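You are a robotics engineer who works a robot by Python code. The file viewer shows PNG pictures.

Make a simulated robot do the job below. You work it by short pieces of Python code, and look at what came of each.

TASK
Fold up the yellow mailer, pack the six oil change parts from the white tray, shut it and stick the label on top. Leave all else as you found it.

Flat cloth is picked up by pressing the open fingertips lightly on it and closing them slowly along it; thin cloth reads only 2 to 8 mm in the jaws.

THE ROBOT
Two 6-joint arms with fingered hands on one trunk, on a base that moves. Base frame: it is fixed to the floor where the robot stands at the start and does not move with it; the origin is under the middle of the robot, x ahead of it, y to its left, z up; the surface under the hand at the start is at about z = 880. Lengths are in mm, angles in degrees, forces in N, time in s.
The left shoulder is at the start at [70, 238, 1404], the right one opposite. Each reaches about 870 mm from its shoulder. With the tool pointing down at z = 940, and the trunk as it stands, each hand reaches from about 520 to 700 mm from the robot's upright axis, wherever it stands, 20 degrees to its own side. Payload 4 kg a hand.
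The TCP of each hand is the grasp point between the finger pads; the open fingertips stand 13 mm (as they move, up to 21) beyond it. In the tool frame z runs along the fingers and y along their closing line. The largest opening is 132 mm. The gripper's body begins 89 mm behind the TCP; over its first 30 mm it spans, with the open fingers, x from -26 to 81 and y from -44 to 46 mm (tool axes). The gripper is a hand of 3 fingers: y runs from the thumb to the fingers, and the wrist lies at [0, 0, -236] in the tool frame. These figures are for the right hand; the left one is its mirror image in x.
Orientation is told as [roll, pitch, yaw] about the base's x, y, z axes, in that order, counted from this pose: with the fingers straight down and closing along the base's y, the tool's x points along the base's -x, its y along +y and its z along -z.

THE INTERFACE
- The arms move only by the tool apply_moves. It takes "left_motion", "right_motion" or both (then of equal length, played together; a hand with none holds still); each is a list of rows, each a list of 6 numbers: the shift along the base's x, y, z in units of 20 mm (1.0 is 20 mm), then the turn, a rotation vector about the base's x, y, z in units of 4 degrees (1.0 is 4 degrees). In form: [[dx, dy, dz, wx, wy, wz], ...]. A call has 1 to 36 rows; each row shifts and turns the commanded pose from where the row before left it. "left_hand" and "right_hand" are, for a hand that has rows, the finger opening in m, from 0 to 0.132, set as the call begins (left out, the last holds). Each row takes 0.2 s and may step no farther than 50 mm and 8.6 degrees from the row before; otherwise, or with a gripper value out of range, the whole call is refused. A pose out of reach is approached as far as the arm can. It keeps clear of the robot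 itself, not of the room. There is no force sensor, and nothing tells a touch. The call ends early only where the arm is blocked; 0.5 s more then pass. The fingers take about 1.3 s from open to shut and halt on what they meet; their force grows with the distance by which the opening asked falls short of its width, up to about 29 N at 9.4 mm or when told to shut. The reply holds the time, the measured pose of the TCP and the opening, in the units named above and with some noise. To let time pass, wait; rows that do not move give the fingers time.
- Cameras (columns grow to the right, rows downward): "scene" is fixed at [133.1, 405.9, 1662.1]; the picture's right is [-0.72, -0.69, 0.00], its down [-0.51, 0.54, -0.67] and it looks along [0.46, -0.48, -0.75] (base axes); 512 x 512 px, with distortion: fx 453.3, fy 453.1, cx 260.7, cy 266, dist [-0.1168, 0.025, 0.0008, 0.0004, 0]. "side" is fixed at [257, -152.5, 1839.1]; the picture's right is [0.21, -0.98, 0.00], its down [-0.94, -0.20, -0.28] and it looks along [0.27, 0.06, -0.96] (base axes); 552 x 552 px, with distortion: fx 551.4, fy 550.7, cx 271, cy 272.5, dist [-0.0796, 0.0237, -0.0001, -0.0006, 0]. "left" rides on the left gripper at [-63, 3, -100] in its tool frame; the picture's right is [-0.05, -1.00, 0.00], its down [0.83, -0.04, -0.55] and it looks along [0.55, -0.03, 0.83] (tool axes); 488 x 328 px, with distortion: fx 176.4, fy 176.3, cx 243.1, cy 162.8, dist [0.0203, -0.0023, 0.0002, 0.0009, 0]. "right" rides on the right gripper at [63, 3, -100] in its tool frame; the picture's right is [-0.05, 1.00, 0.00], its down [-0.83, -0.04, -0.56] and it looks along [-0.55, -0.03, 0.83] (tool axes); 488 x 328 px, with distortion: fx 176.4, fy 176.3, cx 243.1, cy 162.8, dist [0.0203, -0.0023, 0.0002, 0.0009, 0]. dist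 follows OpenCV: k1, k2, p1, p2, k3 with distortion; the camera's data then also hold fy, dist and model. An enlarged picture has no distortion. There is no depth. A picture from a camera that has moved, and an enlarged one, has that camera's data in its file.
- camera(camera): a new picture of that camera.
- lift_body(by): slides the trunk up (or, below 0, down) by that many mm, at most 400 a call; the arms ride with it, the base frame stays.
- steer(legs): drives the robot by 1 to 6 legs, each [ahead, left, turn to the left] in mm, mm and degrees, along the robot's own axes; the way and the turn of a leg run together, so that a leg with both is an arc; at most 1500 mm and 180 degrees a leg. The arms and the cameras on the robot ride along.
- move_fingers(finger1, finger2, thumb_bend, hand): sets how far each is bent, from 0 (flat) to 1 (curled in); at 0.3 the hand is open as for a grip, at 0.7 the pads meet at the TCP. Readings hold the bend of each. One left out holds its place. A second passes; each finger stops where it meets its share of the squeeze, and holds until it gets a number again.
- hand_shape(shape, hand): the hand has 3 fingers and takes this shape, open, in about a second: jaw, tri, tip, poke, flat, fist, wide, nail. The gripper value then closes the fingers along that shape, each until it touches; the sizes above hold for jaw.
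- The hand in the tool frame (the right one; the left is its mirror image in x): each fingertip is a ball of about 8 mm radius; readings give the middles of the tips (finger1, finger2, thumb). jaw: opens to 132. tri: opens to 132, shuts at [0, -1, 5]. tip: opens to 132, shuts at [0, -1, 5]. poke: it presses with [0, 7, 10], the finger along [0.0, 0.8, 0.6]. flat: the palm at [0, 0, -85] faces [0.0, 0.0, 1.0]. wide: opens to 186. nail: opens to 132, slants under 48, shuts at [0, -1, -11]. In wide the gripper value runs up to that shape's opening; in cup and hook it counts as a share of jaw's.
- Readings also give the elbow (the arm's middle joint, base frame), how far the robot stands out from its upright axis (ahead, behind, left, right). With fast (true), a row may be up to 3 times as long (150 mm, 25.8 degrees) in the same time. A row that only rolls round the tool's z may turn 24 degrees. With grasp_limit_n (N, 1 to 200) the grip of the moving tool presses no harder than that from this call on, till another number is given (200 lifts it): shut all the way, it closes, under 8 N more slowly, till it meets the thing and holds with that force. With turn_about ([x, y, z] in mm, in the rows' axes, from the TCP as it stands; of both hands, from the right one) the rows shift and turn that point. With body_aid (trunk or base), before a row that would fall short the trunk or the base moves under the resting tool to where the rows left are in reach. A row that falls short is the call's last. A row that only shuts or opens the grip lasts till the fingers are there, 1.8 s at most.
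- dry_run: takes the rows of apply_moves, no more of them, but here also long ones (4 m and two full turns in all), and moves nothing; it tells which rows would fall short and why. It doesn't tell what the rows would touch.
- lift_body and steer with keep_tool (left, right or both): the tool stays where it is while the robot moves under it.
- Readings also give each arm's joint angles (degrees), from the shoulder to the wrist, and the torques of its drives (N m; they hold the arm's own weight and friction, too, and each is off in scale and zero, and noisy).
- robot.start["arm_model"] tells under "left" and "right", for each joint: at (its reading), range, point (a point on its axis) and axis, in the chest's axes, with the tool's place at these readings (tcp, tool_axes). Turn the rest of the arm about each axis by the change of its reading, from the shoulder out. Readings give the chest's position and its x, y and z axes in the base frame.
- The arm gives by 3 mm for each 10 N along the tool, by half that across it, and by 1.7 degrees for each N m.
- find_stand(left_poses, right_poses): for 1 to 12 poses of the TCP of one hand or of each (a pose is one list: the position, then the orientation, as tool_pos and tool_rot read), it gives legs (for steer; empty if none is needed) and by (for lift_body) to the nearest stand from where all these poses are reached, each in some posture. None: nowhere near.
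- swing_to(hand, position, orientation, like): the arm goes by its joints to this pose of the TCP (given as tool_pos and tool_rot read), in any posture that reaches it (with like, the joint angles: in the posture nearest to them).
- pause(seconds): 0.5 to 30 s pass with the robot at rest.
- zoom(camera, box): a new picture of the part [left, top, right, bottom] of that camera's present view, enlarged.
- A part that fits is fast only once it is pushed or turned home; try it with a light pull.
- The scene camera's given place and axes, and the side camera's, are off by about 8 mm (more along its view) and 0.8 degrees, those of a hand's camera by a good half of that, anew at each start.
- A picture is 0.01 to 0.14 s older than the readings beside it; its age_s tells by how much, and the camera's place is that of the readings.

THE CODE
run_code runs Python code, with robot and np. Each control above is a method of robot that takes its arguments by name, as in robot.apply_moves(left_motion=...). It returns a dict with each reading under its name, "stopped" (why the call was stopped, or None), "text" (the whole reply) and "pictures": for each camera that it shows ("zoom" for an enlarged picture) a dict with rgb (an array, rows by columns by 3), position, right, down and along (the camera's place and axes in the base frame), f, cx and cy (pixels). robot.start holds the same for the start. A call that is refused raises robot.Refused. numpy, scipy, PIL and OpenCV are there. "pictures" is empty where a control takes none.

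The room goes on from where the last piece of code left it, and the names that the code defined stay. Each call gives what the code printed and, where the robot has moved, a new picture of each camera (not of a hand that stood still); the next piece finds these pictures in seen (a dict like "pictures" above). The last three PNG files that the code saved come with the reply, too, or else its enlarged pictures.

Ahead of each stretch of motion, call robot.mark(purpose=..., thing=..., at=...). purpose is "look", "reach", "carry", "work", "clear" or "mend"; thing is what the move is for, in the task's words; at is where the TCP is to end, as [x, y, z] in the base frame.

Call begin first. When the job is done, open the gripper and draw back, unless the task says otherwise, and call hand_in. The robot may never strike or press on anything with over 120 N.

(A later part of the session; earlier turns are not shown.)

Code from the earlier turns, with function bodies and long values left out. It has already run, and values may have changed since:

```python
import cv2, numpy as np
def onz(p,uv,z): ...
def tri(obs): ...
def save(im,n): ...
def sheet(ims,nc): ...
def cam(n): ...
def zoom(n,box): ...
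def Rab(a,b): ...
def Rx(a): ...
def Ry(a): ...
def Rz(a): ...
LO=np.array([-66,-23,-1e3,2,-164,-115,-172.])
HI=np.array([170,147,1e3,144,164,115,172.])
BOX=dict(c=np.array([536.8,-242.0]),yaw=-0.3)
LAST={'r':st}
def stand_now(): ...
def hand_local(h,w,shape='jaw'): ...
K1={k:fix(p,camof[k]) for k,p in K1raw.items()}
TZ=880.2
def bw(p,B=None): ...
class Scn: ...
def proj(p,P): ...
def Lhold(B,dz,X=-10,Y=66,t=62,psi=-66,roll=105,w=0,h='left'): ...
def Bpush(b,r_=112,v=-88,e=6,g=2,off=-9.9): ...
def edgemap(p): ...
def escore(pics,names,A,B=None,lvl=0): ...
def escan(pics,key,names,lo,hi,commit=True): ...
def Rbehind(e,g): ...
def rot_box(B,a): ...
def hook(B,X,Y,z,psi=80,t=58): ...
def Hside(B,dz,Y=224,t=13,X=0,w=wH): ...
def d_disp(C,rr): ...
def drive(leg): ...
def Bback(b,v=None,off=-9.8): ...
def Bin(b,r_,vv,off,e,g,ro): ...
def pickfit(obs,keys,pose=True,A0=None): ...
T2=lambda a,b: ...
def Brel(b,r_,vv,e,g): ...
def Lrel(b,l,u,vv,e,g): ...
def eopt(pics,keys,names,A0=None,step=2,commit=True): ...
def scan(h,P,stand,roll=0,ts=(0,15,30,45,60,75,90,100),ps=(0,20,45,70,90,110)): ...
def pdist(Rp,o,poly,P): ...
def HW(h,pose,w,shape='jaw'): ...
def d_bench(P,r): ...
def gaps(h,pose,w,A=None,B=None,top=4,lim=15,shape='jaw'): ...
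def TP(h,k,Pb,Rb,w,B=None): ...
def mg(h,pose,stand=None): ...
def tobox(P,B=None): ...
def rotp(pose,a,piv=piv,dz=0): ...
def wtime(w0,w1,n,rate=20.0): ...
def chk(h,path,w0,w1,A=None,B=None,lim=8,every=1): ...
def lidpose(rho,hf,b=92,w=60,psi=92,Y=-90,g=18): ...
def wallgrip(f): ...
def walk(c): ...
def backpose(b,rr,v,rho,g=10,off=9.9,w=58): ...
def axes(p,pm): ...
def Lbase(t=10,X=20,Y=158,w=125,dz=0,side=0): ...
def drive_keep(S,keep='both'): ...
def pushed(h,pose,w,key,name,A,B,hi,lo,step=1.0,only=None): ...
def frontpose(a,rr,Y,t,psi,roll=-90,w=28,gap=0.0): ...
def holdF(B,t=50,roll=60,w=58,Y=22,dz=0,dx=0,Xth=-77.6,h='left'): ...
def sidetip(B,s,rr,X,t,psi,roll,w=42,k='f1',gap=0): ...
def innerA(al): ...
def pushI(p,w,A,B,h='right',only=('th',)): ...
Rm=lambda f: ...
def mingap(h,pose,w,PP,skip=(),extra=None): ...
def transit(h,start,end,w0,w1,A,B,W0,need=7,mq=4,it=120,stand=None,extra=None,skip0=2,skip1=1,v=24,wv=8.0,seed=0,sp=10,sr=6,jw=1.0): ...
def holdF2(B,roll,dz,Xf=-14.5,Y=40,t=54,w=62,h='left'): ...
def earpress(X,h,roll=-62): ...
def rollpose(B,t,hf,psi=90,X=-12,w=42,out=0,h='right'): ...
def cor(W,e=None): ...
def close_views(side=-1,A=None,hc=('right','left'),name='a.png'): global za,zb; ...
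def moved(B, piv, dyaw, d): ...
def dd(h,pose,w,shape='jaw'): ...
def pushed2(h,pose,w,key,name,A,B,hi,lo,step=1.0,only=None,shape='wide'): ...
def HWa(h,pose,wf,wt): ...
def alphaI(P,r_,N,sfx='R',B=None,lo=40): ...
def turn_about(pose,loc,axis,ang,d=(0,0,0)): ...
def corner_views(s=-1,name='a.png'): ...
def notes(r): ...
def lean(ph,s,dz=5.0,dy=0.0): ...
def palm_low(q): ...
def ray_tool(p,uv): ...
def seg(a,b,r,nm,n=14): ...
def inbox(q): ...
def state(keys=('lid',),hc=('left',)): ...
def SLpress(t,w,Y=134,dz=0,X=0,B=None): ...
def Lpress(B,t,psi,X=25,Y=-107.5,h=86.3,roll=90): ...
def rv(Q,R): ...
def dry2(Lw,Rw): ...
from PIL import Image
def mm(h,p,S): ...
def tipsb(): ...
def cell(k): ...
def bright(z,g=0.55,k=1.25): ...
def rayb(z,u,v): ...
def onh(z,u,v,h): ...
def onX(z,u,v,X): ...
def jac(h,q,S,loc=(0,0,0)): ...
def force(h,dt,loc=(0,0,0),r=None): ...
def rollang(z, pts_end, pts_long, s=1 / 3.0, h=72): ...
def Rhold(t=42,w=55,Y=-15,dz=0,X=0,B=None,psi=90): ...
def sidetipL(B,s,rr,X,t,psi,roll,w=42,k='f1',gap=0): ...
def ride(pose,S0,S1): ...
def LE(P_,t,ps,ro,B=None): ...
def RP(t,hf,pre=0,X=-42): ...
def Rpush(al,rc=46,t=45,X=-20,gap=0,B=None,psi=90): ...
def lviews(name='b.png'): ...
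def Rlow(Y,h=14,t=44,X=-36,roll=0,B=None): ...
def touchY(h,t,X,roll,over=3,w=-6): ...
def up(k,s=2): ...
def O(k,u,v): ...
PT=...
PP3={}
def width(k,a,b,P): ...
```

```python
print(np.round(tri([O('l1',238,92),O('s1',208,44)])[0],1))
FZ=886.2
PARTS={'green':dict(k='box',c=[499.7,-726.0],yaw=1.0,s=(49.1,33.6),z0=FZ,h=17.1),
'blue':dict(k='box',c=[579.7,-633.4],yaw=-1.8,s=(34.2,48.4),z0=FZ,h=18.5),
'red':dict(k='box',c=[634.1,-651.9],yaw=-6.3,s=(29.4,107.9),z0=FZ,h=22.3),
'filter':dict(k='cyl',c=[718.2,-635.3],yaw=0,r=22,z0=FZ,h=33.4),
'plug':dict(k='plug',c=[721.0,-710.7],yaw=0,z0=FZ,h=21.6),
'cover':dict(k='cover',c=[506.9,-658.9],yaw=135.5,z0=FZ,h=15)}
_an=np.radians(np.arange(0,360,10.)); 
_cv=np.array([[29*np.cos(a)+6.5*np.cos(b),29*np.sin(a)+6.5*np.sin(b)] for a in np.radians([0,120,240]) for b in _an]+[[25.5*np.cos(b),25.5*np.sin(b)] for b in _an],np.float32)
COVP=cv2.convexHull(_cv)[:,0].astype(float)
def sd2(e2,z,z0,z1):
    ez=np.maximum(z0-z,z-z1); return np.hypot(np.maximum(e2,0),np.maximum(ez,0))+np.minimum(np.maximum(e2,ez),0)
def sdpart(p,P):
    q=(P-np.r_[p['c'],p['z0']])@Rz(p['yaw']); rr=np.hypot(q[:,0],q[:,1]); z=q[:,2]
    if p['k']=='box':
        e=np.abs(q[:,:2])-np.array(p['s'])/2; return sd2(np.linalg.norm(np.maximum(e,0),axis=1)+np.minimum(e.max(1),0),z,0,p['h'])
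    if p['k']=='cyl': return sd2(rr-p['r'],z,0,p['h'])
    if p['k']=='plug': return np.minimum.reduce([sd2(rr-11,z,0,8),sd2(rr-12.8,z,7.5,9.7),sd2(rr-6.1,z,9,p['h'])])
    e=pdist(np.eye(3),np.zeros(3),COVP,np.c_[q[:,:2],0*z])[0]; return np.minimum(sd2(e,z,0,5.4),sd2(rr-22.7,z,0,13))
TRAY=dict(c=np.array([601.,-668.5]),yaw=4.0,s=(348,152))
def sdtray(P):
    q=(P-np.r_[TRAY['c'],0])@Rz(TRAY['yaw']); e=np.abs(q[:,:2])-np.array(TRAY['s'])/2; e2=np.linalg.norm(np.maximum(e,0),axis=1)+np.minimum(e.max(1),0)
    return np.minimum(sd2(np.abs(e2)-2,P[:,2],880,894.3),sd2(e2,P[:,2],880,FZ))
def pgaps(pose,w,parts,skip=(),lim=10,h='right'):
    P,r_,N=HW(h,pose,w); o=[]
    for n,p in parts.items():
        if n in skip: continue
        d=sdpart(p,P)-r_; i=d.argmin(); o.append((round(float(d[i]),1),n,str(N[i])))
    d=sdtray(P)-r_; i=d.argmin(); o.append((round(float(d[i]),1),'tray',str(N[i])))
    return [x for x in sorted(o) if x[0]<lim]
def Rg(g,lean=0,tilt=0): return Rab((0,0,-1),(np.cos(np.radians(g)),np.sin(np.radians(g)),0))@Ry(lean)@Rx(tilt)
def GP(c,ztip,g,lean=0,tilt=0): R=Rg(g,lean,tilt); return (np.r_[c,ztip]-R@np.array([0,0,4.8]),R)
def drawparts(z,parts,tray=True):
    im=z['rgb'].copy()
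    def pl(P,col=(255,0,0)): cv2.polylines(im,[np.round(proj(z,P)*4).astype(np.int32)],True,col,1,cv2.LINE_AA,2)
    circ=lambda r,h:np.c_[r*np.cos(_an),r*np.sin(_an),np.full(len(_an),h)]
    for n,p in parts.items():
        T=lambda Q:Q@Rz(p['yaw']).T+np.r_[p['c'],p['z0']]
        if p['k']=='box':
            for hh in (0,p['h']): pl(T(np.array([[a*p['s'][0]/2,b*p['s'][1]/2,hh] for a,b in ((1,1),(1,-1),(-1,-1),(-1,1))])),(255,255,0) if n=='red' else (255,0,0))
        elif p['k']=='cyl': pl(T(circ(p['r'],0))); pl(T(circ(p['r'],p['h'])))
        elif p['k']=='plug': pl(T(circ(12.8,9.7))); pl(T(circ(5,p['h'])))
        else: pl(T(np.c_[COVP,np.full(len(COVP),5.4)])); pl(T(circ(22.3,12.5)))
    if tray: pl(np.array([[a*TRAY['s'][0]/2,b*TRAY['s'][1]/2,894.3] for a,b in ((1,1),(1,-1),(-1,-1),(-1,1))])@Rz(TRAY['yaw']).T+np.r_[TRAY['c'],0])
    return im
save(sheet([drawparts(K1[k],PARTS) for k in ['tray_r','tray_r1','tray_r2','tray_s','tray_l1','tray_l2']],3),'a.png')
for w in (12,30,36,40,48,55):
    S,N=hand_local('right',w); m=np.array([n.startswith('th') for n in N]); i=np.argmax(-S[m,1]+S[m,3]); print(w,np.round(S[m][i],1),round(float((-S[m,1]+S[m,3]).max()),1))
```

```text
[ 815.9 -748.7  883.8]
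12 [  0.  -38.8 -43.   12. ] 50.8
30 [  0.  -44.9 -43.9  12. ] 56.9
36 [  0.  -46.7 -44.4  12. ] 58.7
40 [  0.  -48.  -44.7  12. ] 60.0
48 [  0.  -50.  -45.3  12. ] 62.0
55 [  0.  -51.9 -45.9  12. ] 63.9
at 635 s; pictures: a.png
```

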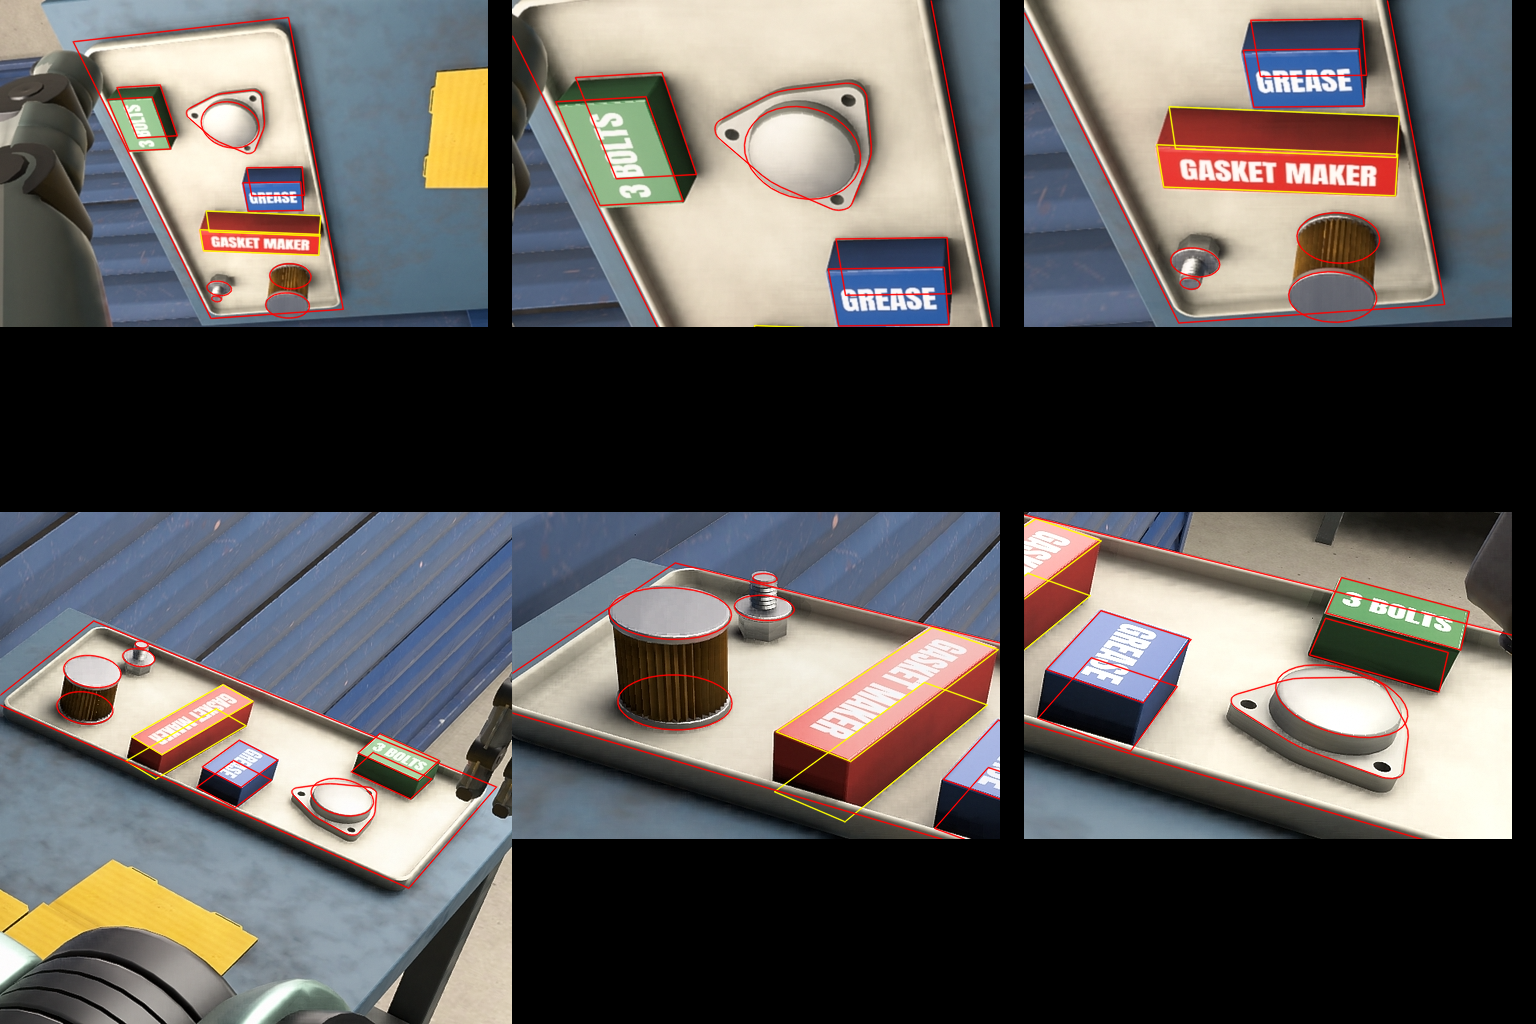

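```python
import inspect, time
a=cam('scene'); b=cam('side')
save(sheet([cv2.resize(a['rgb'],None,fx=1.5,fy=1.5),cv2.resize(b['rgb'],None,fx=1.4,fy=1.4)],2),'a.png')
uv=proj(b,np.array([[430,-590,886],[780,-590,886],[780,-750,886],[430,-750,886]])); print(uv)
x0,y0=uv.min(0)-12; x1,y1=uv.max(0)+12
zt=zoom('side',[max(0,x0-30),y0,min(552,x1+30),y1]); 
uv=proj(a,np.array([[430,-590,886],[780,-590,886],[780,-750,886],[430,-750,886]])); print(uv)
x0,y0=uv.min(0)-12; x1,y1=uv.max(0)+12
zt2=zoom('scene',[x0,y0,x1,y1])
save(sheet([zt['rgb'],drawparts(zt,PARTS),zt2['rgb'],drawparts(zt2,PARTS)],2),'b.png')
print(LAST['r']['text'])
```

```text
[[536.79 384.47]
 [551.34 203.05]
 [631.7  220.13]
 [624.78 402.51]]
[[438.65 207.49]
 [336.16 153.86]
 [366.18 134.  ]
 [464.99 181.97]]
time_s: 623.8
left_tool_pos: [409.5, -207.0, 951.7]
left_tool_rot: [-69.0, 0.0, 21.8]
left_width: 23.7
left_shape: wide
left_bend: [0.64, 0.63, 0.63]
left_fingertips: [[-12.1, 19.5, 4.5], [12.3, 18.7, 4.6], [-0.5, -20.3, 4.2]]
left_joint angles: [29.0, 3.8, 0.0, 64.6, 72.3, -91.7, 93.2]
left_joint torques: [10.22, 1.57, -0.71, 4.93, 1.3, 0.03, 0.02]
left_elbow: [31.6, -125.3, 1048.9]
right_tool_pos: [438.8, -247.9, 903.0]
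right_tool_rot: [-46.7, 0.1, -154.9]
right_width: 0.3
right_shape: jaw
right_bend: [0.75, 0.72, 0.71]
right_fingertips: [[11.7, -2.5, 1.9], [-11.5, 2.0, 4.2], [-0.4, 0.9, 0.2]]
right_joint angles: [36.4, -7.4, 0.0, 57.5, 40.8, -93.2, 92.4]
right_joint torques: [19.06, -3.11, 0.97, 5.92, 0.32, 0.0, 0.14]
right_elbow: [221.4, -541.0, 1076.1]
left joints allow a turn about the tool's z of: [260.0, -80.0]
right joints allow a turn about the tool's z of: [80.0, -260.0]
trunk travel left (down, up): [-759.0, 181.0]
robot x, y, heading: [-110.5, -456.1, 20.6]
stands out: [683.0, 266.0, 318.0, 299.0]
chest position: [-107.7, -455.0, 1312.5]
chest axes: [[0.9361, 0.3518, -0.0031], [-0.3518, 0.9361, -0.0003], [0.0027, 0.0014, 1.0]]
at 639 s; pictures: a.png, b.png
```

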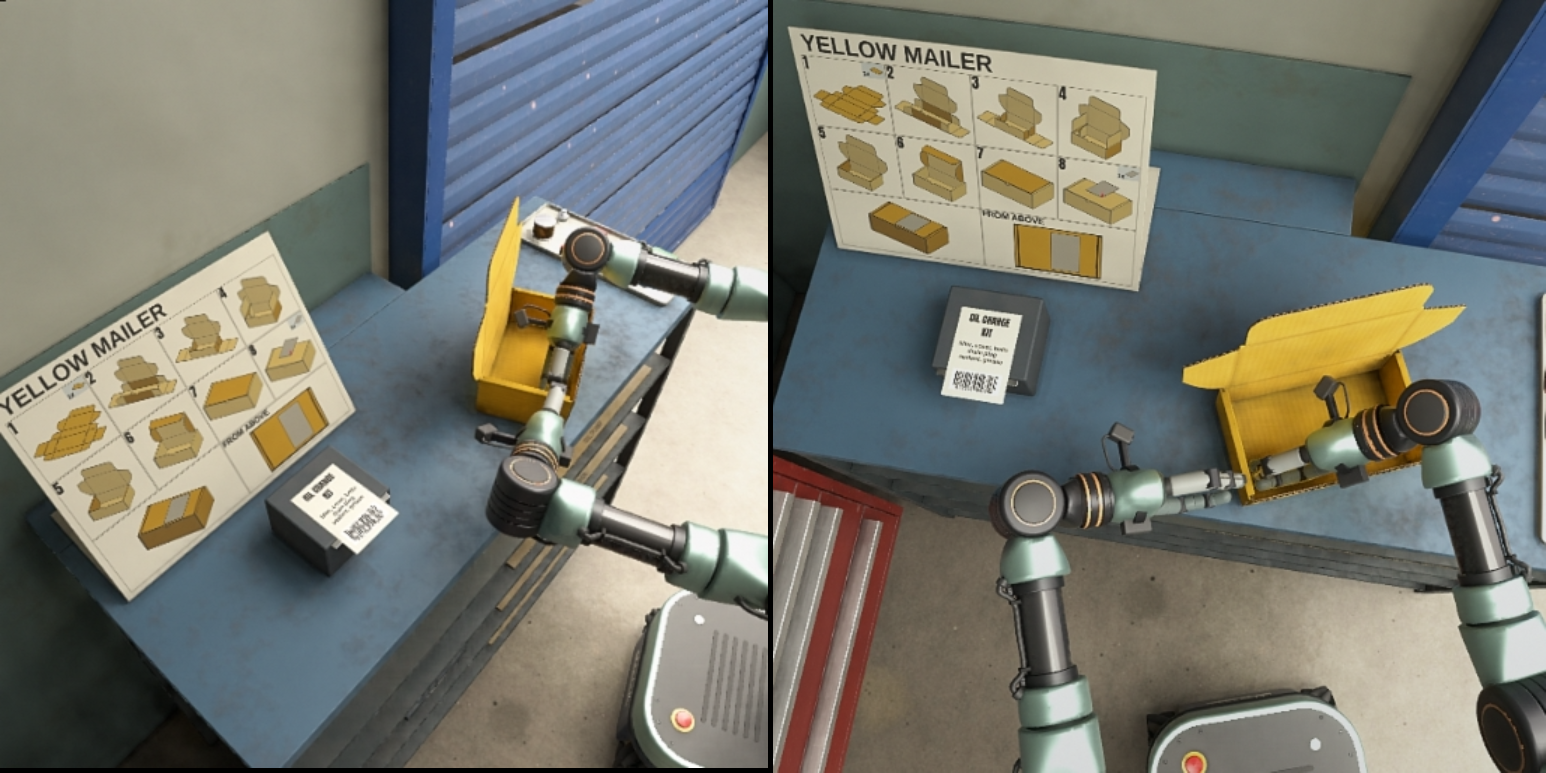

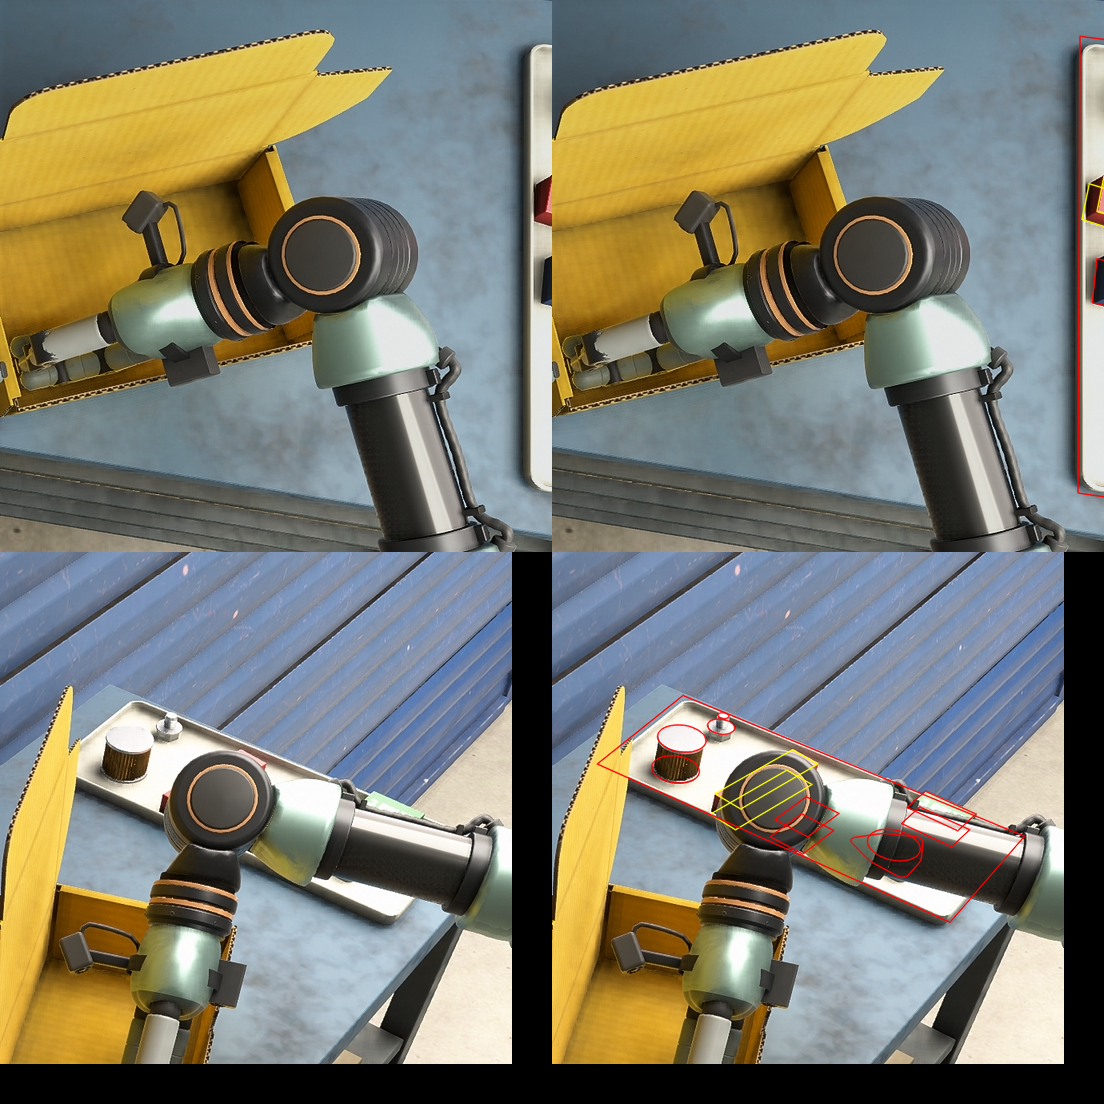

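```python
print([k for k in K1.keys()])
ims=[K1[k]['rgb'] for k in K1 if k.startswith('tray')]
save(sheet(ims,3),'a.png')
z1=zoom('side',[15,60,145,200]); z2=zoom('side',[130,70,280,210])
save(sheet([cv2.resize(z1['rgb'],None,fx=1.4,fy=1.4),cv2.resize(z2['rgb'],None,fx=1.4,fy=1.4)],2),'b.png')
```

```text
['tray_r', 'tray_r1', 'tray_r2', 'tray_s', 'tray_s1', 'tray_s2', 'lab_s', 'lab_l', 'board', 'board2', 'lab_side', 'side', 'scene', 'right', 'left', 'tray_l', 'tray_l1', 'tray_l2']
at 642 s; pictures: a.png, b.png
```

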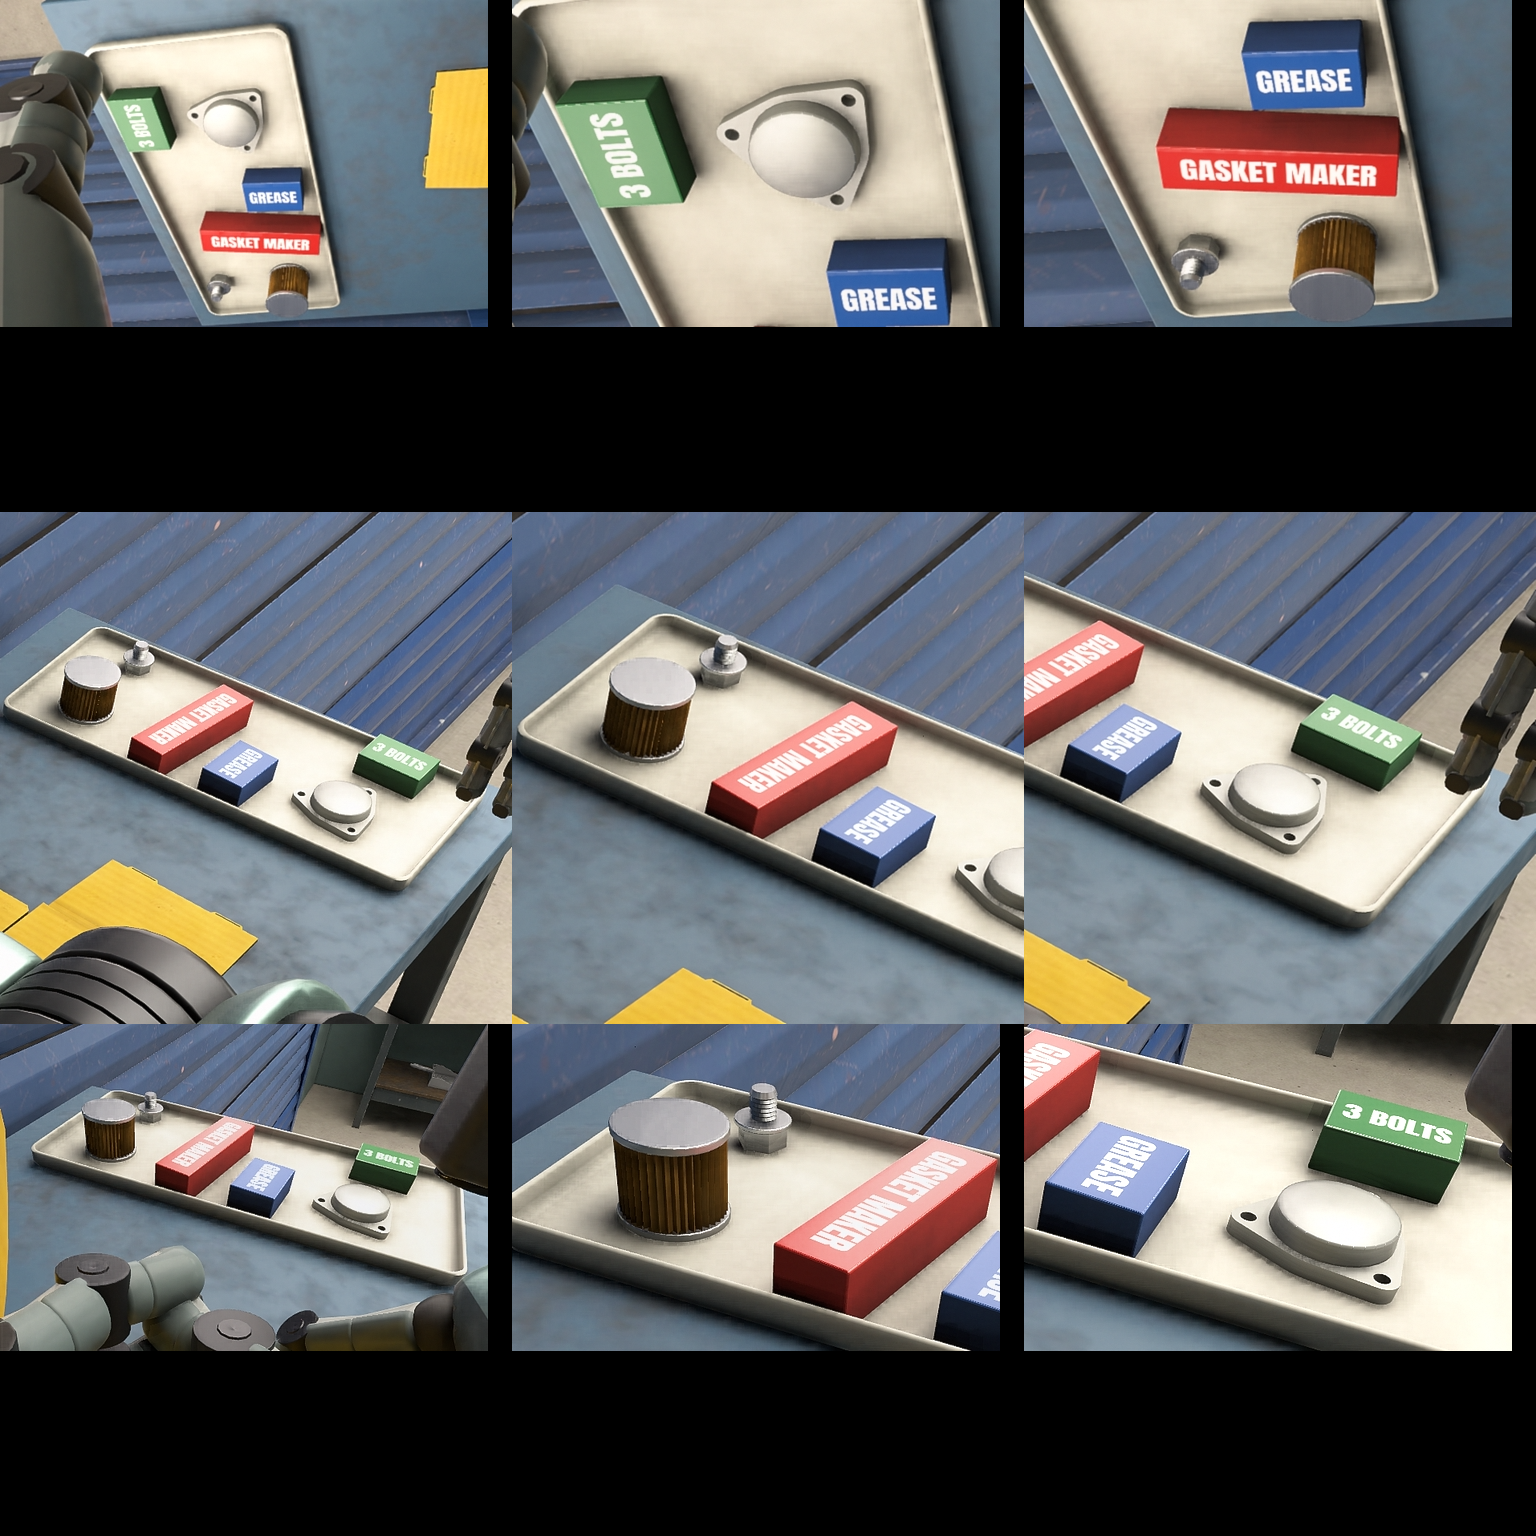

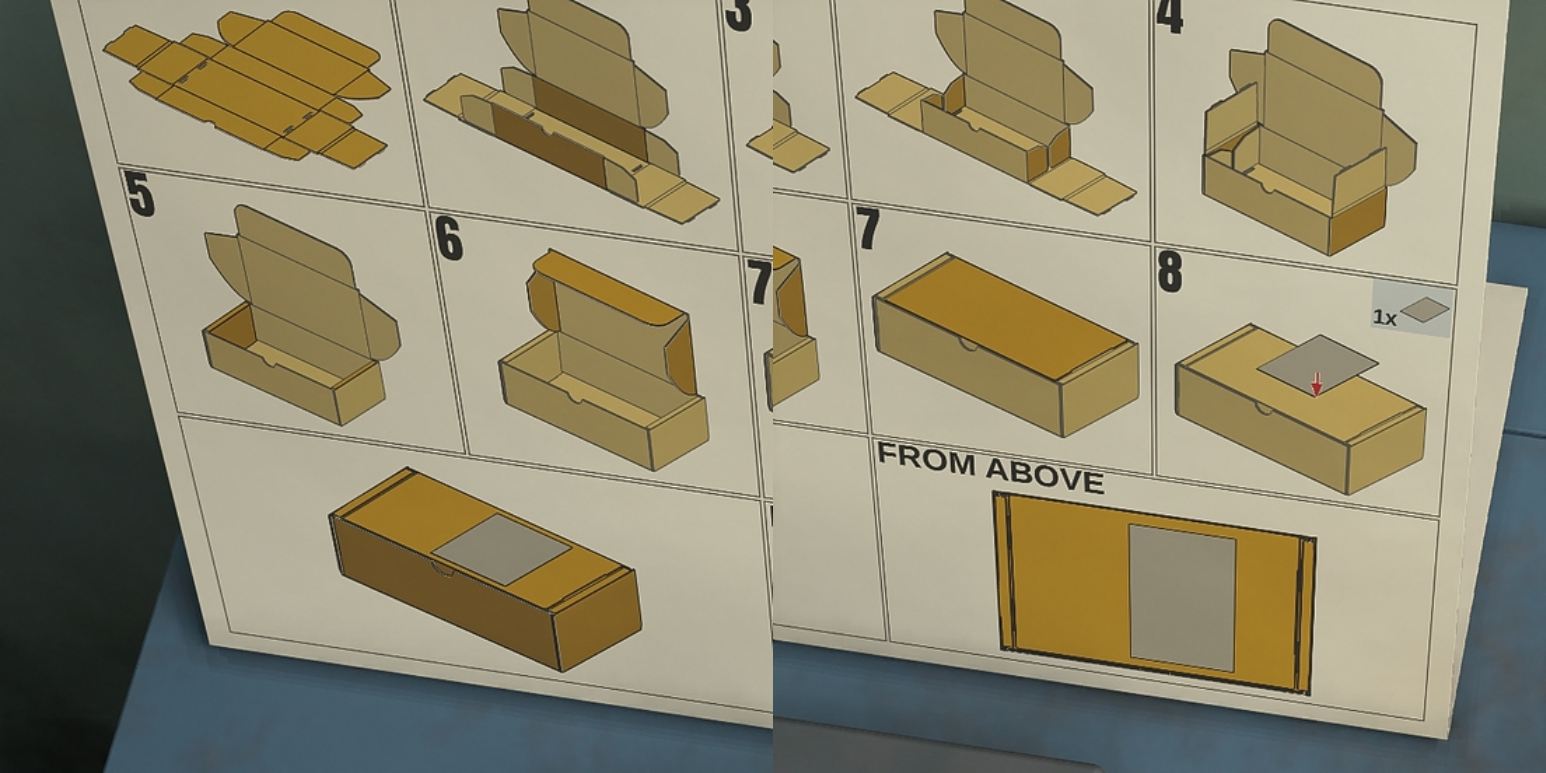

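```python
import copy
FZ0=883.5
PT=copy.deepcopy(PARTS)
for p in PT.values(): p['z0']=FZ0
# grasp in part frame: gamma relative to the part's yaw, tip height, held width
GR={'green':dict(g=0,ht=11,w=49),'blue':dict(g=0,ht=11.5,w=34),'red':dict(g=0,ht=13,w=29.5),
    'filter':dict(g=0,ht=21,w=42),'plug':dict(g=0,ht=10,w=22),'cover':dict(g=0,ht=13,w=42)}
def outline(p,n=None):
    if p['k']=='box':
        a,b=np.array(p['s'])/2; t=np.linspace(-1,1,13)[:-1]
        Q=np.r_[np.c_[a*t,-b+0*t],np.c_[a+0*t,b*t],np.c_[-a*t,b+0*t],np.c_[-a+0*t,-b*t]]
    elif p['k']=='cover': Q=np.concatenate([np.linspace(COVP[i],COVP[(i+1)%len(COVP)],3)[:-1] for i in range(len(COVP))])
    else:
        r=p.get('r',12.8); t=np.radians(np.arange(0,360,15)); Q=r*np.c_[np.cos(t),np.sin(t)]
    return Q@Rz(p['yaw'])[:2,:2].T+np.array(p['c'])
def sdbox_(P):
    X,Y,H=P.T
    def seg(a,b,U,V):
        a=np.array(a,float);b=np.array(b,float);d=b-a;t=np.clip(((U-a[0])*d[0]+(V-a[1])*d[1])/(d@d),0,1)
        e=np.hypot(U-a[0]-t*d[0],V-a[1]-t*d[1]); s=(U-a[0])*d[1]-(V-a[1])*d[0]
        return np.where((t<1)&(s<0),-e,e)
    dF=seg((-65.2,0),(-70,70),X,H); dB=np.minimum(seg((-65.2,0),(-67,70),-X,H),np.where(H>70,(67+(H-70)*0.08-X),99))
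    dS=seg((-105,0),(-105,72),-np.abs(Y),H)
    return np.minimum.reduce([dF,dB,dS])
def hand_at(n,x,w,lift=0):
    X,Y,g,lean,tilt,off=x
    R=Rg(g,lean,tilt); u=np.array([-np.sin(np.radians(g)),np.cos(np.radians(g))])
    pos=np.r_[np.array([X,Y])+off*u,2.5+GR[n]['ht']+lift]-R@[0,0,4.8]
    S,N=hand_local('right',w); return pos+S[:,:3]@R.T,S[:,3]
def part_at(n,x): p=dict(PT[n]); p['c']=[x[0],x[1]]; p['yaw']=x[2]-GR[n]['g']; p['z0']=2.5; return p
def layout_eval(order,xs,verbose=False):
    c=0; done={}
    for n in order:
        x=xs[n]; p=part_at(n,x); O=outline(p)
        b=min(O[:,0].min()+47,62-O[:,0].max(),88-np.abs(O[:,1]).max())
        P,r=hand_at(n,x,GR[n]['w']+7); gb=(sdbox_(P)-r).min(); gp=99; pp=99
        for m,q in done.items():
            gp=min(gp,(sdpart(q,P)-r).min()); q2=dict(q); q2['z0']=-50; q2['h']=100
            if q['k'] in('box','cyl'): d=sdpart(q2,np.c_[O,0*O[:,0]]).min()
            else: d=np.linalg.norm(O[:,None]-outline(q)[None],axis=2).min()*(1 if sdpart(q,np.c_[O,0*O[:,0]+(5 if q['k']=='cover' else 11)]).min()>0 else -1)
            d=min(d,np.hypot(q['c'][0]-x[0],q['c'][1]-x[1])-25)
            pp=min(pp,d)
        c+=3*max(0,-b)**2+max(0,7-gb)**2+max(0,5-gp)**2+1.5*max(0,5-pp)**2+0.02*x[3]**2+0.06*x[4]**2+0.004*x[5]**2
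        if verbose: print(n,np.round(x,1),'bound',round(b,1),'hand-box',round(gb,1),'hand-part',round(gp,1),'part-part',round(pp,1))
        done[n]=p
    return c
from scipy.optimize import minimize
def opt_layout(order,xs,it=2500,seed=0):
    rng=np.random.default_rng(seed); xs={k:np.array(v,float) for k,v in xs.items()}; best=layout_eval(order,xs)
    for k in range(it):
        f=1-0.85*k/it; x2=dict(xs)
        for n in rng.choice(order,rng.integers(1,3),replace=False):
            s=np.array([4,4,5 if PT[n]['k']!='box' else 1.5,3,1.5,4 if n=='red' else 0])*f
            x2[n]=xs[n]+rng.normal(0,1,6)*s*(rng.random(6)<0.5)
        c=layout_eval(order,x2)
        if c<best: best=c; xs=x2
    return best,xs
t0=time.time()
cands=[(['cover','red','blue','green','filter','plug'],dict(cover=[30,12,90,5,0,0],red=[8,-38,90,0,0,0],blue=[-22,5,90,0,0,0],green=[0,-72,0,0,0,0],filter=[0,66,0,0,0,0],plug=[-32,40,45,0,0,0])),
(['red','cover','green','blue','filter','plug'],dict(cover=[30,20,90,5,0,0],red=[8,-38,90,0,0,0],green=[-30,15,90,0,0,0],blue=[0,66,0,0,0,0],filter=[0,-68,0,0,0,0],plug=[0,-70,0,0,0,0])),
(['plug','cover','red','green','blue','filter'],dict(plug=[-28,10,90,0,0,0],cover=[28,10,90,5,0,0],red=[8,-38,90,0,0,0],green=[0,-72,0,0,0,0],blue=[-25,40,90,0,0,0],filter=[0,68,0,0,0,0])),
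(['cover','red','blue','filter','green','plug'],dict(cover=[28,10,90,5,0,0],red=[8,-38,90,0,0,0],blue=[-24,12,90,0,0,0],filter=[0,66,0,0,0,0],green=[0,-72,0,0,0,0],plug=[45,60,90,10,0,0])),
]
res=[]
for o,x in cands:
    b,xs=opt_layout(o,x,1500); res.append((b,o,xs)); print('cost',round(b,1),round(time.time()-t0)); layout_eval(o,xs,True)
```

```text
cost 378.3 46
cover [32.1 20.7 82.7 -3.3  2.6  0. ] bound 0.4 hand-box 6.5 hand-part 99 part-part 99
red [  7.4 -35.4  91.9   0.3  -1.3  12.2] bound -0.1 hand-box 9.4 hand-part 4.8 part-part 15.0
blue [ 6.4 22.9 98.7  4.7  7.6  0. ] bound 26.9 hand-box 10.5 hand-part 0.3 part-part -0.0
green [ -2.5 -72.4  -0.1  -0.5   1.4   0. ] bound -1.3 hand-box 4.0 hand-part 2.7 part-part 4.3
filter [ 5.4 68.8 -0.4 -0.6 -6.9  0. ] bound -2.8 hand-box 4.9 hand-part 9.3 part-part 6.6
plug [-34.3  25.1  52.5  15.   -1.1   0. ] bound 0.0 hand-box 1.6 hand-part -9.9 part-part 2.8
cost 1097.0 88
red [  7.4 -31.2  92.2  -2.6   1.4  -8.3] bound -0.0 hand-box 16.6 hand-part 99 part-part 99
cover [ 27.1  26.4 106.8  -3.5  14.2   0. ] bound 0.2 hand-box 5.3 hand-part 1.0 part-part 15.2
green [-30.3  31.   89.9   2.8   7.2   0. ] bound -0.2 hand-box 3.9 hand-part -0.1 part-part 14.3
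blue [ 3.4 63.7  2.5 -9.  -6.7  0. ] bound -0.6 hand-box 6.2 hand-part -2.4 part-part -0.1
filter [ -3.6 -69.3  -2.6   3.2   1.9   0. ] bound -3.2 hand-box 6.4 hand-part 5.0 part-part 1.0
plug [ -0.7 -61.8 -15.8  -1.4   1.9   0. ] bound 13.4 hand-box 7.3 hand-part -6.9 part-part -17.1
cost 94.4 135
plug [-32.5   5.9  91.4  -0.   -0.1   0. ] bound 1.7 hand-box 11.4 hand-part 99 part-part 99
cover [26.6 25.  93.4 -2.5 -0.8  0. ] bound 3.0 hand-box 15.7 hand-part 41.2 part-part 15.8
red [  7.4 -34.9  93.6  -2.6  -5.2   5.8] bound -0.4 hand-box 6.8 hand-part 4.7 part-part 15.8
green [ -0.4 -72.1  -0.    1.5  -1.1   0. ] bound -0.9 hand-box 4.0 hand-part 3.6 part-part 3.7
blue [-7.8 26.4 88.7 -1.7  5.4  0. ] bound 14.6 hand-box 13.7 hand-part 1.8 part-part -0.1
filter [ -2.   67.  -10.1 -12.8  -2.8   0. ] bound -0.9 hand-box 5.9 hand-part 3.7 part-part 1.7
cost 156.4 184
cover [ 7.  22.7 77.6 -5.4  8.3  0. ] bound 19.8 hand-box 11.2 hand-part 99 part-part 99
red [  7.4 -34.3  95.4  -5.8  -1.9  28.5] bound -0.7 hand-box 7.5 hand-part 4.8 part-part 14.2
blue [-20.9  23.3  86.7 -10.1   4.3   0. ] bound 1.0 hand-box 16.9 hand-part -0.2 part-part -0.0
filter [-2.7 62.1 -5.1 -4.6  0.1  0. ] bound 3.9 hand-box 6.0 hand-part 5.0 part-part -0.1
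green [ -2.8 -72.2   0.2   0.    1.8   0. ] bound -1.1 hand-box 3.9 hand-part 4.8 part-part 3.1
plug [43.6 49.7 95.1 -6.8 -6.3  0. ] bound 5.6 hand-box 3.8 hand-part 2.7 part-part 7.4
at 642 s; pictures: none, as the robot has not moved
```

```python
from scipy.spatial import ConvexHull
_hull={}
def sd2d(p,Q):
    k=id(PT.get(p.get('n'))) 
    key=p['n']
    if key not in _hull:
        q=dict(p); q['c']=[0,0]; q['yaw']=0; _hull[key]=ConvexHull(outline(q)).equations
    L=(Q-np.array(p['c']))@Rz(p['yaw'])[:2,:2]; E=_hull[key]; return (L@E[:,:2].T+E[:,2]).max(1)
for n in PT: PT[n]['n']=n
def layout_eval(order,xs,verbose=False):
    c=0; done={}
    for n in order:
        x=xs[n].copy(); lift=0
        if n=='blue': x[:2]=xs['red'][:2]+[x[0],0]; x[2]=xs['red'][2]; lift=22.3
        p=part_at(n,x); p['z0']+=lift; O=outline(p)
        b=min(O[:,0].min()+48,61-O[:,0].max(),88-np.abs(O[:,1]).max())
        P,r=hand_at(n,x,GR[n]['w']+8,lift); gb=(sdbox_(P)-r).min(); gp=99; pp=99
        for m,q in done.items():
            gp=min(gp,(sdpart(q,P)-r).min())
            if not lift: pp=min(pp,max(sd2d(q,O).min(),sd2d(p,outline(q)).min()))
        c+=3*max(0,-b)**2+max(0,8-gb)**2+max(0,6-gp)**2+1.5*max(0,7-pp)**2+0.03*x[3]**2+0.2*x[4]**2
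        if verbose: print(n,np.round(x,1),'bound',round(b,1),'hand-box',round(gb,1),'hand-part',round(gp,1),'part-part',round(pp,1))
        done[n]=p
    return c
def opt_layout(order,xs,it=2500,seed=0):
    rng=np.random.default_rng(seed); xs={k:np.array(v,float) for k,v in xs.items()}; best=layout_eval(order,xs)
    for k in range(it):
        f=1-0.85*k/it; x2=dict(xs)
        for n in rng.choice(order,rng.integers(1,3),replace=False):
            s=np.array([3,3,5 if PT[n]['k']!='box' else 1,2,1,0])*f
            if n=='green': s[5]=1.5*f
            x2[n]=xs[n]+rng.normal(0,1,6)*s*(rng.random(6)<0.5)
            if n=='green': x2[n][5]=np.clip(x2[n][5],-3,3)
        c=layout_eval(order,x2)
        if c<best: best=c; xs=x2
    return best,xs
t0=time.time()
cands=[(['cover','red','green','blue','filter','plug'],dict(cover=[-16,26,90,0,0,0],red=[6.5,-33,90,0,0,30],blue=[0,0,90,0,0,0],green=[-1,-72,180,0,0,0],filter=[37,32,90,0,0,0],plug=[0,74,180,0,0,0])),
(['cover','red','green','blue','plug','filter'],dict(cover=[28,16,90,0,0,0],red=[6.5,-33,90,0,0,30],blue=[0,0,90,0,0,0],green=[-1,-72,180,0,0,0],filter=[-1,66,180,0,0,0],plug=[-28,22,90,0,0,0])),
(['cover','red','green','filter','blue','plug'],dict(cover=[29,20,90,0,0,0],red=[6.5,-33,90,0,0,30],blue=[0,0,90,0,0,0],green=[-1,-72,180,0,0,0],filter=[-25,32,90,0,0,0],plug=[0,74,180,0,0,0])),
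(['cover','red','plug','blue','filter','green'],dict(cover=[29,18,90,0,0,0],red=[6.5,-33,90,0,0,30],blue=[0,0,90,0,0,0],green=[-1,71,180,0,0,0],filter=[-25,26,90,0,0,0],plug=[0,-74,180,0,0,0])),
]
res=[]
for o,x in cands:
    b,xs=opt_layout(o,x,1200); res.append((b,o,xs)); print('cost',round(b,1),round(time.time()-t0)); layout_eval(o,xs,True)
```

```text
cost 62.6 36
cover [-13.2  24.4  66.8  -1.4   0.9   0. ] bound -0.5 hand-box 16.2 hand-part 99 part-part 99
red [  7.1 -35.8  90.   -7.8  -3.   30. ] bound -0.0 hand-box 7.2 hand-part 1.7 part-part 15.9
green [ -2.8 -72.7 180.1   0.1  -1.8   3. ] bound -1.5 hand-box 3.5 hand-part 4.5 part-part 5.3
blue [ -3.7 -35.8  90.    0.7   0.    0. ] bound 20.1 hand-box 11.8 hand-part 8.0 part-part 99
filter [39.5 34.7 96.1 -3.8 -0.5  0. ] bound -0.4 hand-box 7.8 hand-part 7.6 part-part 6.4
plug [  1.9  75.7 178.7  -4.9  -0.3   0. ] bound -0.5 hand-box 7.7 hand-part 5.9 part-part 5.8
cost 20.4 68
cover [30.9 15.6 84.2 -2.6  0.2  0. ] bound 0.0 hand-box 8.8 hand-part 99 part-part 99
red [  6.  -32.4  90.3  -0.9  -0.1  30. ] bound -0.1 hand-box 13.0 hand-part 5.9 part-part 7.7
green [ -2.  -71.2 180.   -0.6  -0.7   3. ] bound -0.0 hand-box 3.8 hand-part 6.2 part-part 7.1
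blue [ -0.8 -32.4  90.3  -0.    0.    0. ] bound 22.8 hand-box 15.3 hand-part 8.0 part-part 99
plug [-32.2  34.7  67.7   0.   -0.    0. ] bound 3.1 hand-box 8.1 hand-part 6.1 part-part 27.1
filter [  0.6  61.8 165.   -0.3   0.6   0. ] bound 4.2 hand-box 6.4 hand-part 7.2 part-part 6.9
cost 21.3 92
cover [30.6 19.7 85.8 -1.8  0.2  0. ] bound -0.1 hand-box 8.8 hand-part 99 part-part 99
red [  6.5 -32.6  90.8   0.2  -0.   30. ] bound 0.3 hand-box 12.6 hand-part 7.2 part-part 11.8
green [ -2.1 -71.5 180.1  -0.7  -0.8   3. ] bound -0.3 hand-box 3.8 hand-part 5.9 part-part 7.0
filter [-25.2  28.2  60.3  -0.2   1.    0. ] bound 0.8 hand-box 8.6 hand-part 5.9 part-part 7.4
blue [ 11.3 -32.6  90.8  -0.2   0.    0. ] bound 25.2 hand-box 15.1 hand-part 6.1 part-part 99
plug [ -2.9  74.6 175.1  -9.3  -0.7   0. ] bound 0.7 hand-box 7.8 hand-part 5.9 part-part 16.8
cost 21.2 114
cover [30.8 15.8 83.3 -2.3  1.   0. ] bound 0.5 hand-box 8.1 hand-part 99 part-part 99
red [  6.2 -35.   89.2  -0.4   0.1  30. ] bound 0.1 hand-box 11.2 hand-part 6.2 part-part 11.0
plug [ -3.1 -75.2 182.4   3.6  -0.9   0. ] bound 0.1 hand-box 7.1 hand-part 5.3 part-part 12.8
blue [ 12.7 -35.   89.2  -0.4   0.1   0. ] bound 23.9 hand-box 12.8 hand-part 8.8 part-part 99
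filter [-25.1  25.4  57.8   1.5   2.1   0. ] bound 1.0 hand-box 7.7 hand-part 5.3 part-part 7.4
green [ -0.9  71.  179.9  -0.5   0.5  -0.7] bound 0.1 hand-box 3.8 hand-part 6.1 part-part 7.0
at 642 s; pictures: none, as the robot has not moved
```

```python
LAY=dict(cover=[29.5,16,84,-2,0,0],red=[6.3,-35,90,0,0,30],plug=[-2.5,-74,182,2,0,0],blue=[14,-35,90,0,0,0],filter=[-25,25.5,60,0,0,0],green=[-1.5,71,180,0,0,0])
PG=dict(cover=135.5,red=173.7,plug=184,blue=178.2,filter=100,green=181)
def pick_pose(n,up=0):
    p=PT[n]; g=PG[n]; x=LAY[n]; u=np.array([-np.sin(np.radians(g)),np.cos(np.radians(g))])
    return GP(np.array(p['c'])+x[5]*u,p['z0']+GR[n]['ht']+up,g,x[3],x[4])
def place_pose(n,up=0,dX=0,dY=0):
    x=LAY[n]; g=x[2]; u=np.array([-np.sin(np.radians(g)),np.cos(np.radians(g))])
    c=bw(np.r_[np.array(x[:2])+x[5]*u+[dX,dY],0])[:2]
    return GP(c,TZ+2.5+GR[n]['ht']+(22.3 if n=='blue' else 0)+up,g+BOX['yaw'],x[3],x[4])
poses=[]
for n in LAY: poses+= [(n+'_pick',pick_pose(n)),(n+'_pickH',pick_pose(n,70)),(n+'_place',place_pose(n)),(n+'_placeH',place_pose(n,95))]
S_now=stand_now(); print(np.round(S_now,1))
print([(n,int(mm('right',p,S_now))) for n,p in poses])
t0=time.time(); out=[]
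for x in (-110,-75,-45):
  for y in (-420,-460,-500,-540):
    for hd in (10,20.6,30,40):
      for tr in (-160,-92,-30):
        S=(x,y,hd,tr); m=99;wn=''
        for n,p in poses:
            v=mm('right',p,S)
            if v<m: m=v;wn=n
            if m<0: break
        out.append((round(m,1),S,wn))
out.sort(reverse=True); print(time.time()-t0)
for o in out[:25]: print(o)
```

```text
[-110.5 -456.1   20.6  -92. ]
[('cover_pick', 7), ('cover_pickH', -1), ('cover_place', 4), ('cover_placeH', 3), ('red_pick', 0), ('red_pickH', 2), ('red_place', 4), ('red_placeH', -1), ('plug_pick', -33), ('plug_pickH', -26), ('plug_place', -6), ('plug_placeH', -5), ('blue_pick', 5), ('blue_pickH', 1), ('blue_place', 10), ('blue_placeH', 3), ('filter_pick', -30), ('filter_pickH', -24), ('filter_place', -11), ('filter_placeH', -12), ('green_pick', 10), ('green_pickH', 2), ('green_place', -10), ('green_placeH', -14)]
0.13249993324279785
(-0.1, (-45, -540, 20.6, -92), 'cover_pick')
(-0.1, (-110, -540, 30, -92), 'cover_pickH')
(-0.2, (-45, -540, 10, -30), 'cover_pickH')
(-0.3, (-45, -420, 20.6, -160), 'cover_pickH')
(-0.3, (-45, -460, 10, -30), 'cover_pickH')
(-0.8, (-45, -500, 10, -30), 'cover_pickH')
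(-1.0, (-110, -420, 30, -92), 'cover_placeH')
(-1.2, (-110, -420, 30, -30), 'red_placeH')
(-1.3, (-45, -540, 30, -30), 'cover_place')
(-1.3, (-45, -540, 20.6, -30), 'cover_pickH')
(-1.3, (-75, -460, 30, -92), 'cover_placeH')
(-1.3, (-75, -540, 40, -30), 'red_placeH')
(-1.3, (-110, -500, 30, -160), 'cover_pickH')
(-1.4, (-110, -500, 40, -92), 'cover_pick')
(-1.5, (-45, -460, 20.6, -160), 'cover_pick')
(-1.6, (-110, -460, 20.6, -160), 'cover_pick')
(-1.6, (-110, -540, 40, -160), 'cover_pick')
(-1.7, (-45, -460, 20.6, -92), 'cover_pickH')
(-1.8, (-110, -540, 40, -92), 'cover_pickH')
(-1.9, (-45, -460, 30, -30), 'cover_placeH')
(-1.9, (-75, -460, 30, -30), 'red_placeH')
(-1.9, (-110, -460, 20.6, -92), 'cover_pickH')
(-2.1, (-75, -420, 20.6, -30), 'cover_place')
(-2.1, (-75, -460, 30, -160), 'cover_pickH')
(-2.1, (-75, -460, 20.6, -160), 'cover_pick')
at 642 s; pictures: none, as the robot has not moved
```

```python
print(LO,HI)
for n,p in poses: print(n,np.round(p[0]).astype(int),mg('right',p))
t0=time.time(); out=[]
for x in (-170,-140,-110,-75,-45):
  for y in (-340,-380,-420,-460,-500,-540,-580):
    for hd in (10,20.6,30,40,50,60):
      for tr in (-200,-150,-92,-30,30,90):
        S=(x,y,hd,tr); m=99;wn=''
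        for n,p in poses:
            v=mm('right',p,S)
            if v<m: m=v;wn=n
            if m<-8: break
        out.append((round(m,1),S,wn))
out.sort(reverse=True); print(time.time()-t0)
for o in out[:25]: print(o)
```

```text
[  -66.   -23. -1000.     2.  -164.  -115.  -172.] [ 170.  147. 1000.  144.  164.  115.  172.]
cover_pick [ 507 -659  901] (7, [20, 29, 89, 30, -107, -115])
cover_pickH [ 507 -659  971] (-1, [24, 32, 95, 35, -117, -112])
cover_place [ 527 -285  900] (4, [57, -17, 31, -9, -87, -74])
cover_placeH [ 527 -285  995] (3, [58, -18, 46, -10, -103, -76])
red_pick [ 631 -682  901] (0, [51, 24, 40, 15, -93, -171])
red_pickH [ 631 -682  971] (2, [52, 25, 50, 16, -104, -170])
red_place [ 501 -354  900] (4, [41, -14, 61, -11, -103, -88])
red_placeH [ 501 -354  996] (-1, [46, -15, 70, -11, -116, -89])
plug_pick [ 721 -711  898] (-33, [68, 27, 11, 8, -81, 170])
plug_pickH [ 721 -711  968] (-26, [74, 27, 11, 5, -86, 170])
plug_place [ 536 -380  897] (-6, [46, -10, 53, -9, -99, 179])
plug_placeH [ 536 -380  992] (-5, [50, -10, 63, -9, -113, 178])
blue_pick [ 580 -633  900] (5, [37, 21, 64, 17, -103, -167])
blue_pickH [ 580 -633  970] (1, [41, 22, 71, 18, -113, -165])
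blue_place [ 535 -338  921] (10, [51, -12, 46, -8, -98, -86])
blue_placeH [ 535 -338 1016] (3, [56, -13, 55, -8, -112, -86])
filter_pick [ 718 -635  909] (-30, [70, 20, 11, 7, -82, -100])
filter_pickH [ 718 -635  979] (-24, [76, 20, 11, 5, -87, -100])
filter_place [ 474 -300  908] (-11, [42, -20, 58, -15, -101, -54])
filter_placeH [ 474 -300 1004] (-12, [47, -22, 66, -16, -115, -55])
green_pick [ 500 -726  899] (10, [15, 40, 88, 39, -104, -162])
green_pickH [ 500 -726  969] (2, [20, 44, 94, 45, -112, -158])
green_place [ 476 -249  898] (-10, [52, -22, 37, -14, -92, -167])
green_placeH [ 476 -249  994] (-14, [54, -24, 50, -14, -107, -168])
0.8148934841156006
(-4.7, (-45, -580, 40, 30), 'filter_placeH')
(-6.0, (-45, -580, 50, 90), 'plug_pick')
(-6.1, (-75, -580, 40, -30), 'plug_pick')
(-7.9, (-45, -540, 40, 30), 'plug_pick')
(-8.0, (-140, -500, 60, 90), 'cover_pickH')
(-8.0, (-140, -580, 50, 30), 'cover_place')
(-8.0, (-170, -580, 30, -150), 'cover_pickH')
(-8.1, (-45, -460, 10, -150), 'cover_pick')
(-8.1, (-45, -500, 20.6, 30), 'cover_place')
(-8.1, (-45, -540, 10, -150), 'cover_pick')
(-8.1, (-110, -340, 20.6, -150), 'cover_placeH')
(-8.1, (-110, -420, 30, -150), 'cover_placeH')
(-8.1, (-110, -500, 40, 90), 'cover_place')
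(-8.1, (-110, -500, 20.6, -92), 'cover_place')
(-8.1, (-140, -460, 40, 90), 'cover_place')
(-8.1, (-140, -460, 20.6, -150), 'cover_pickH')
(-8.1, (-140, -540, 20.6, -200), 'cover_pick')
(-8.2, (-110, -380, 30, -200), 'cover_pick')
(-8.2, (-170, -540, 50, -92), 'cover_pick')
(-8.3, (-45, -540, 30, -30), 'red_place')
(-8.3, (-45, -580, 10, -92), 'cover_pickH')
(-8.3, (-75, -580, 40, -200), 'red_place')
(-8.3, (-110, -380, 10, -92), 'cover_placeH')
(-8.3, (-140, -580, 50, -30), 'cover_pickH')
(-8.3, (-170, -380, 50, -30), 'cover_pick')
at 642 s; pictures: none, as the robot has not moved
```

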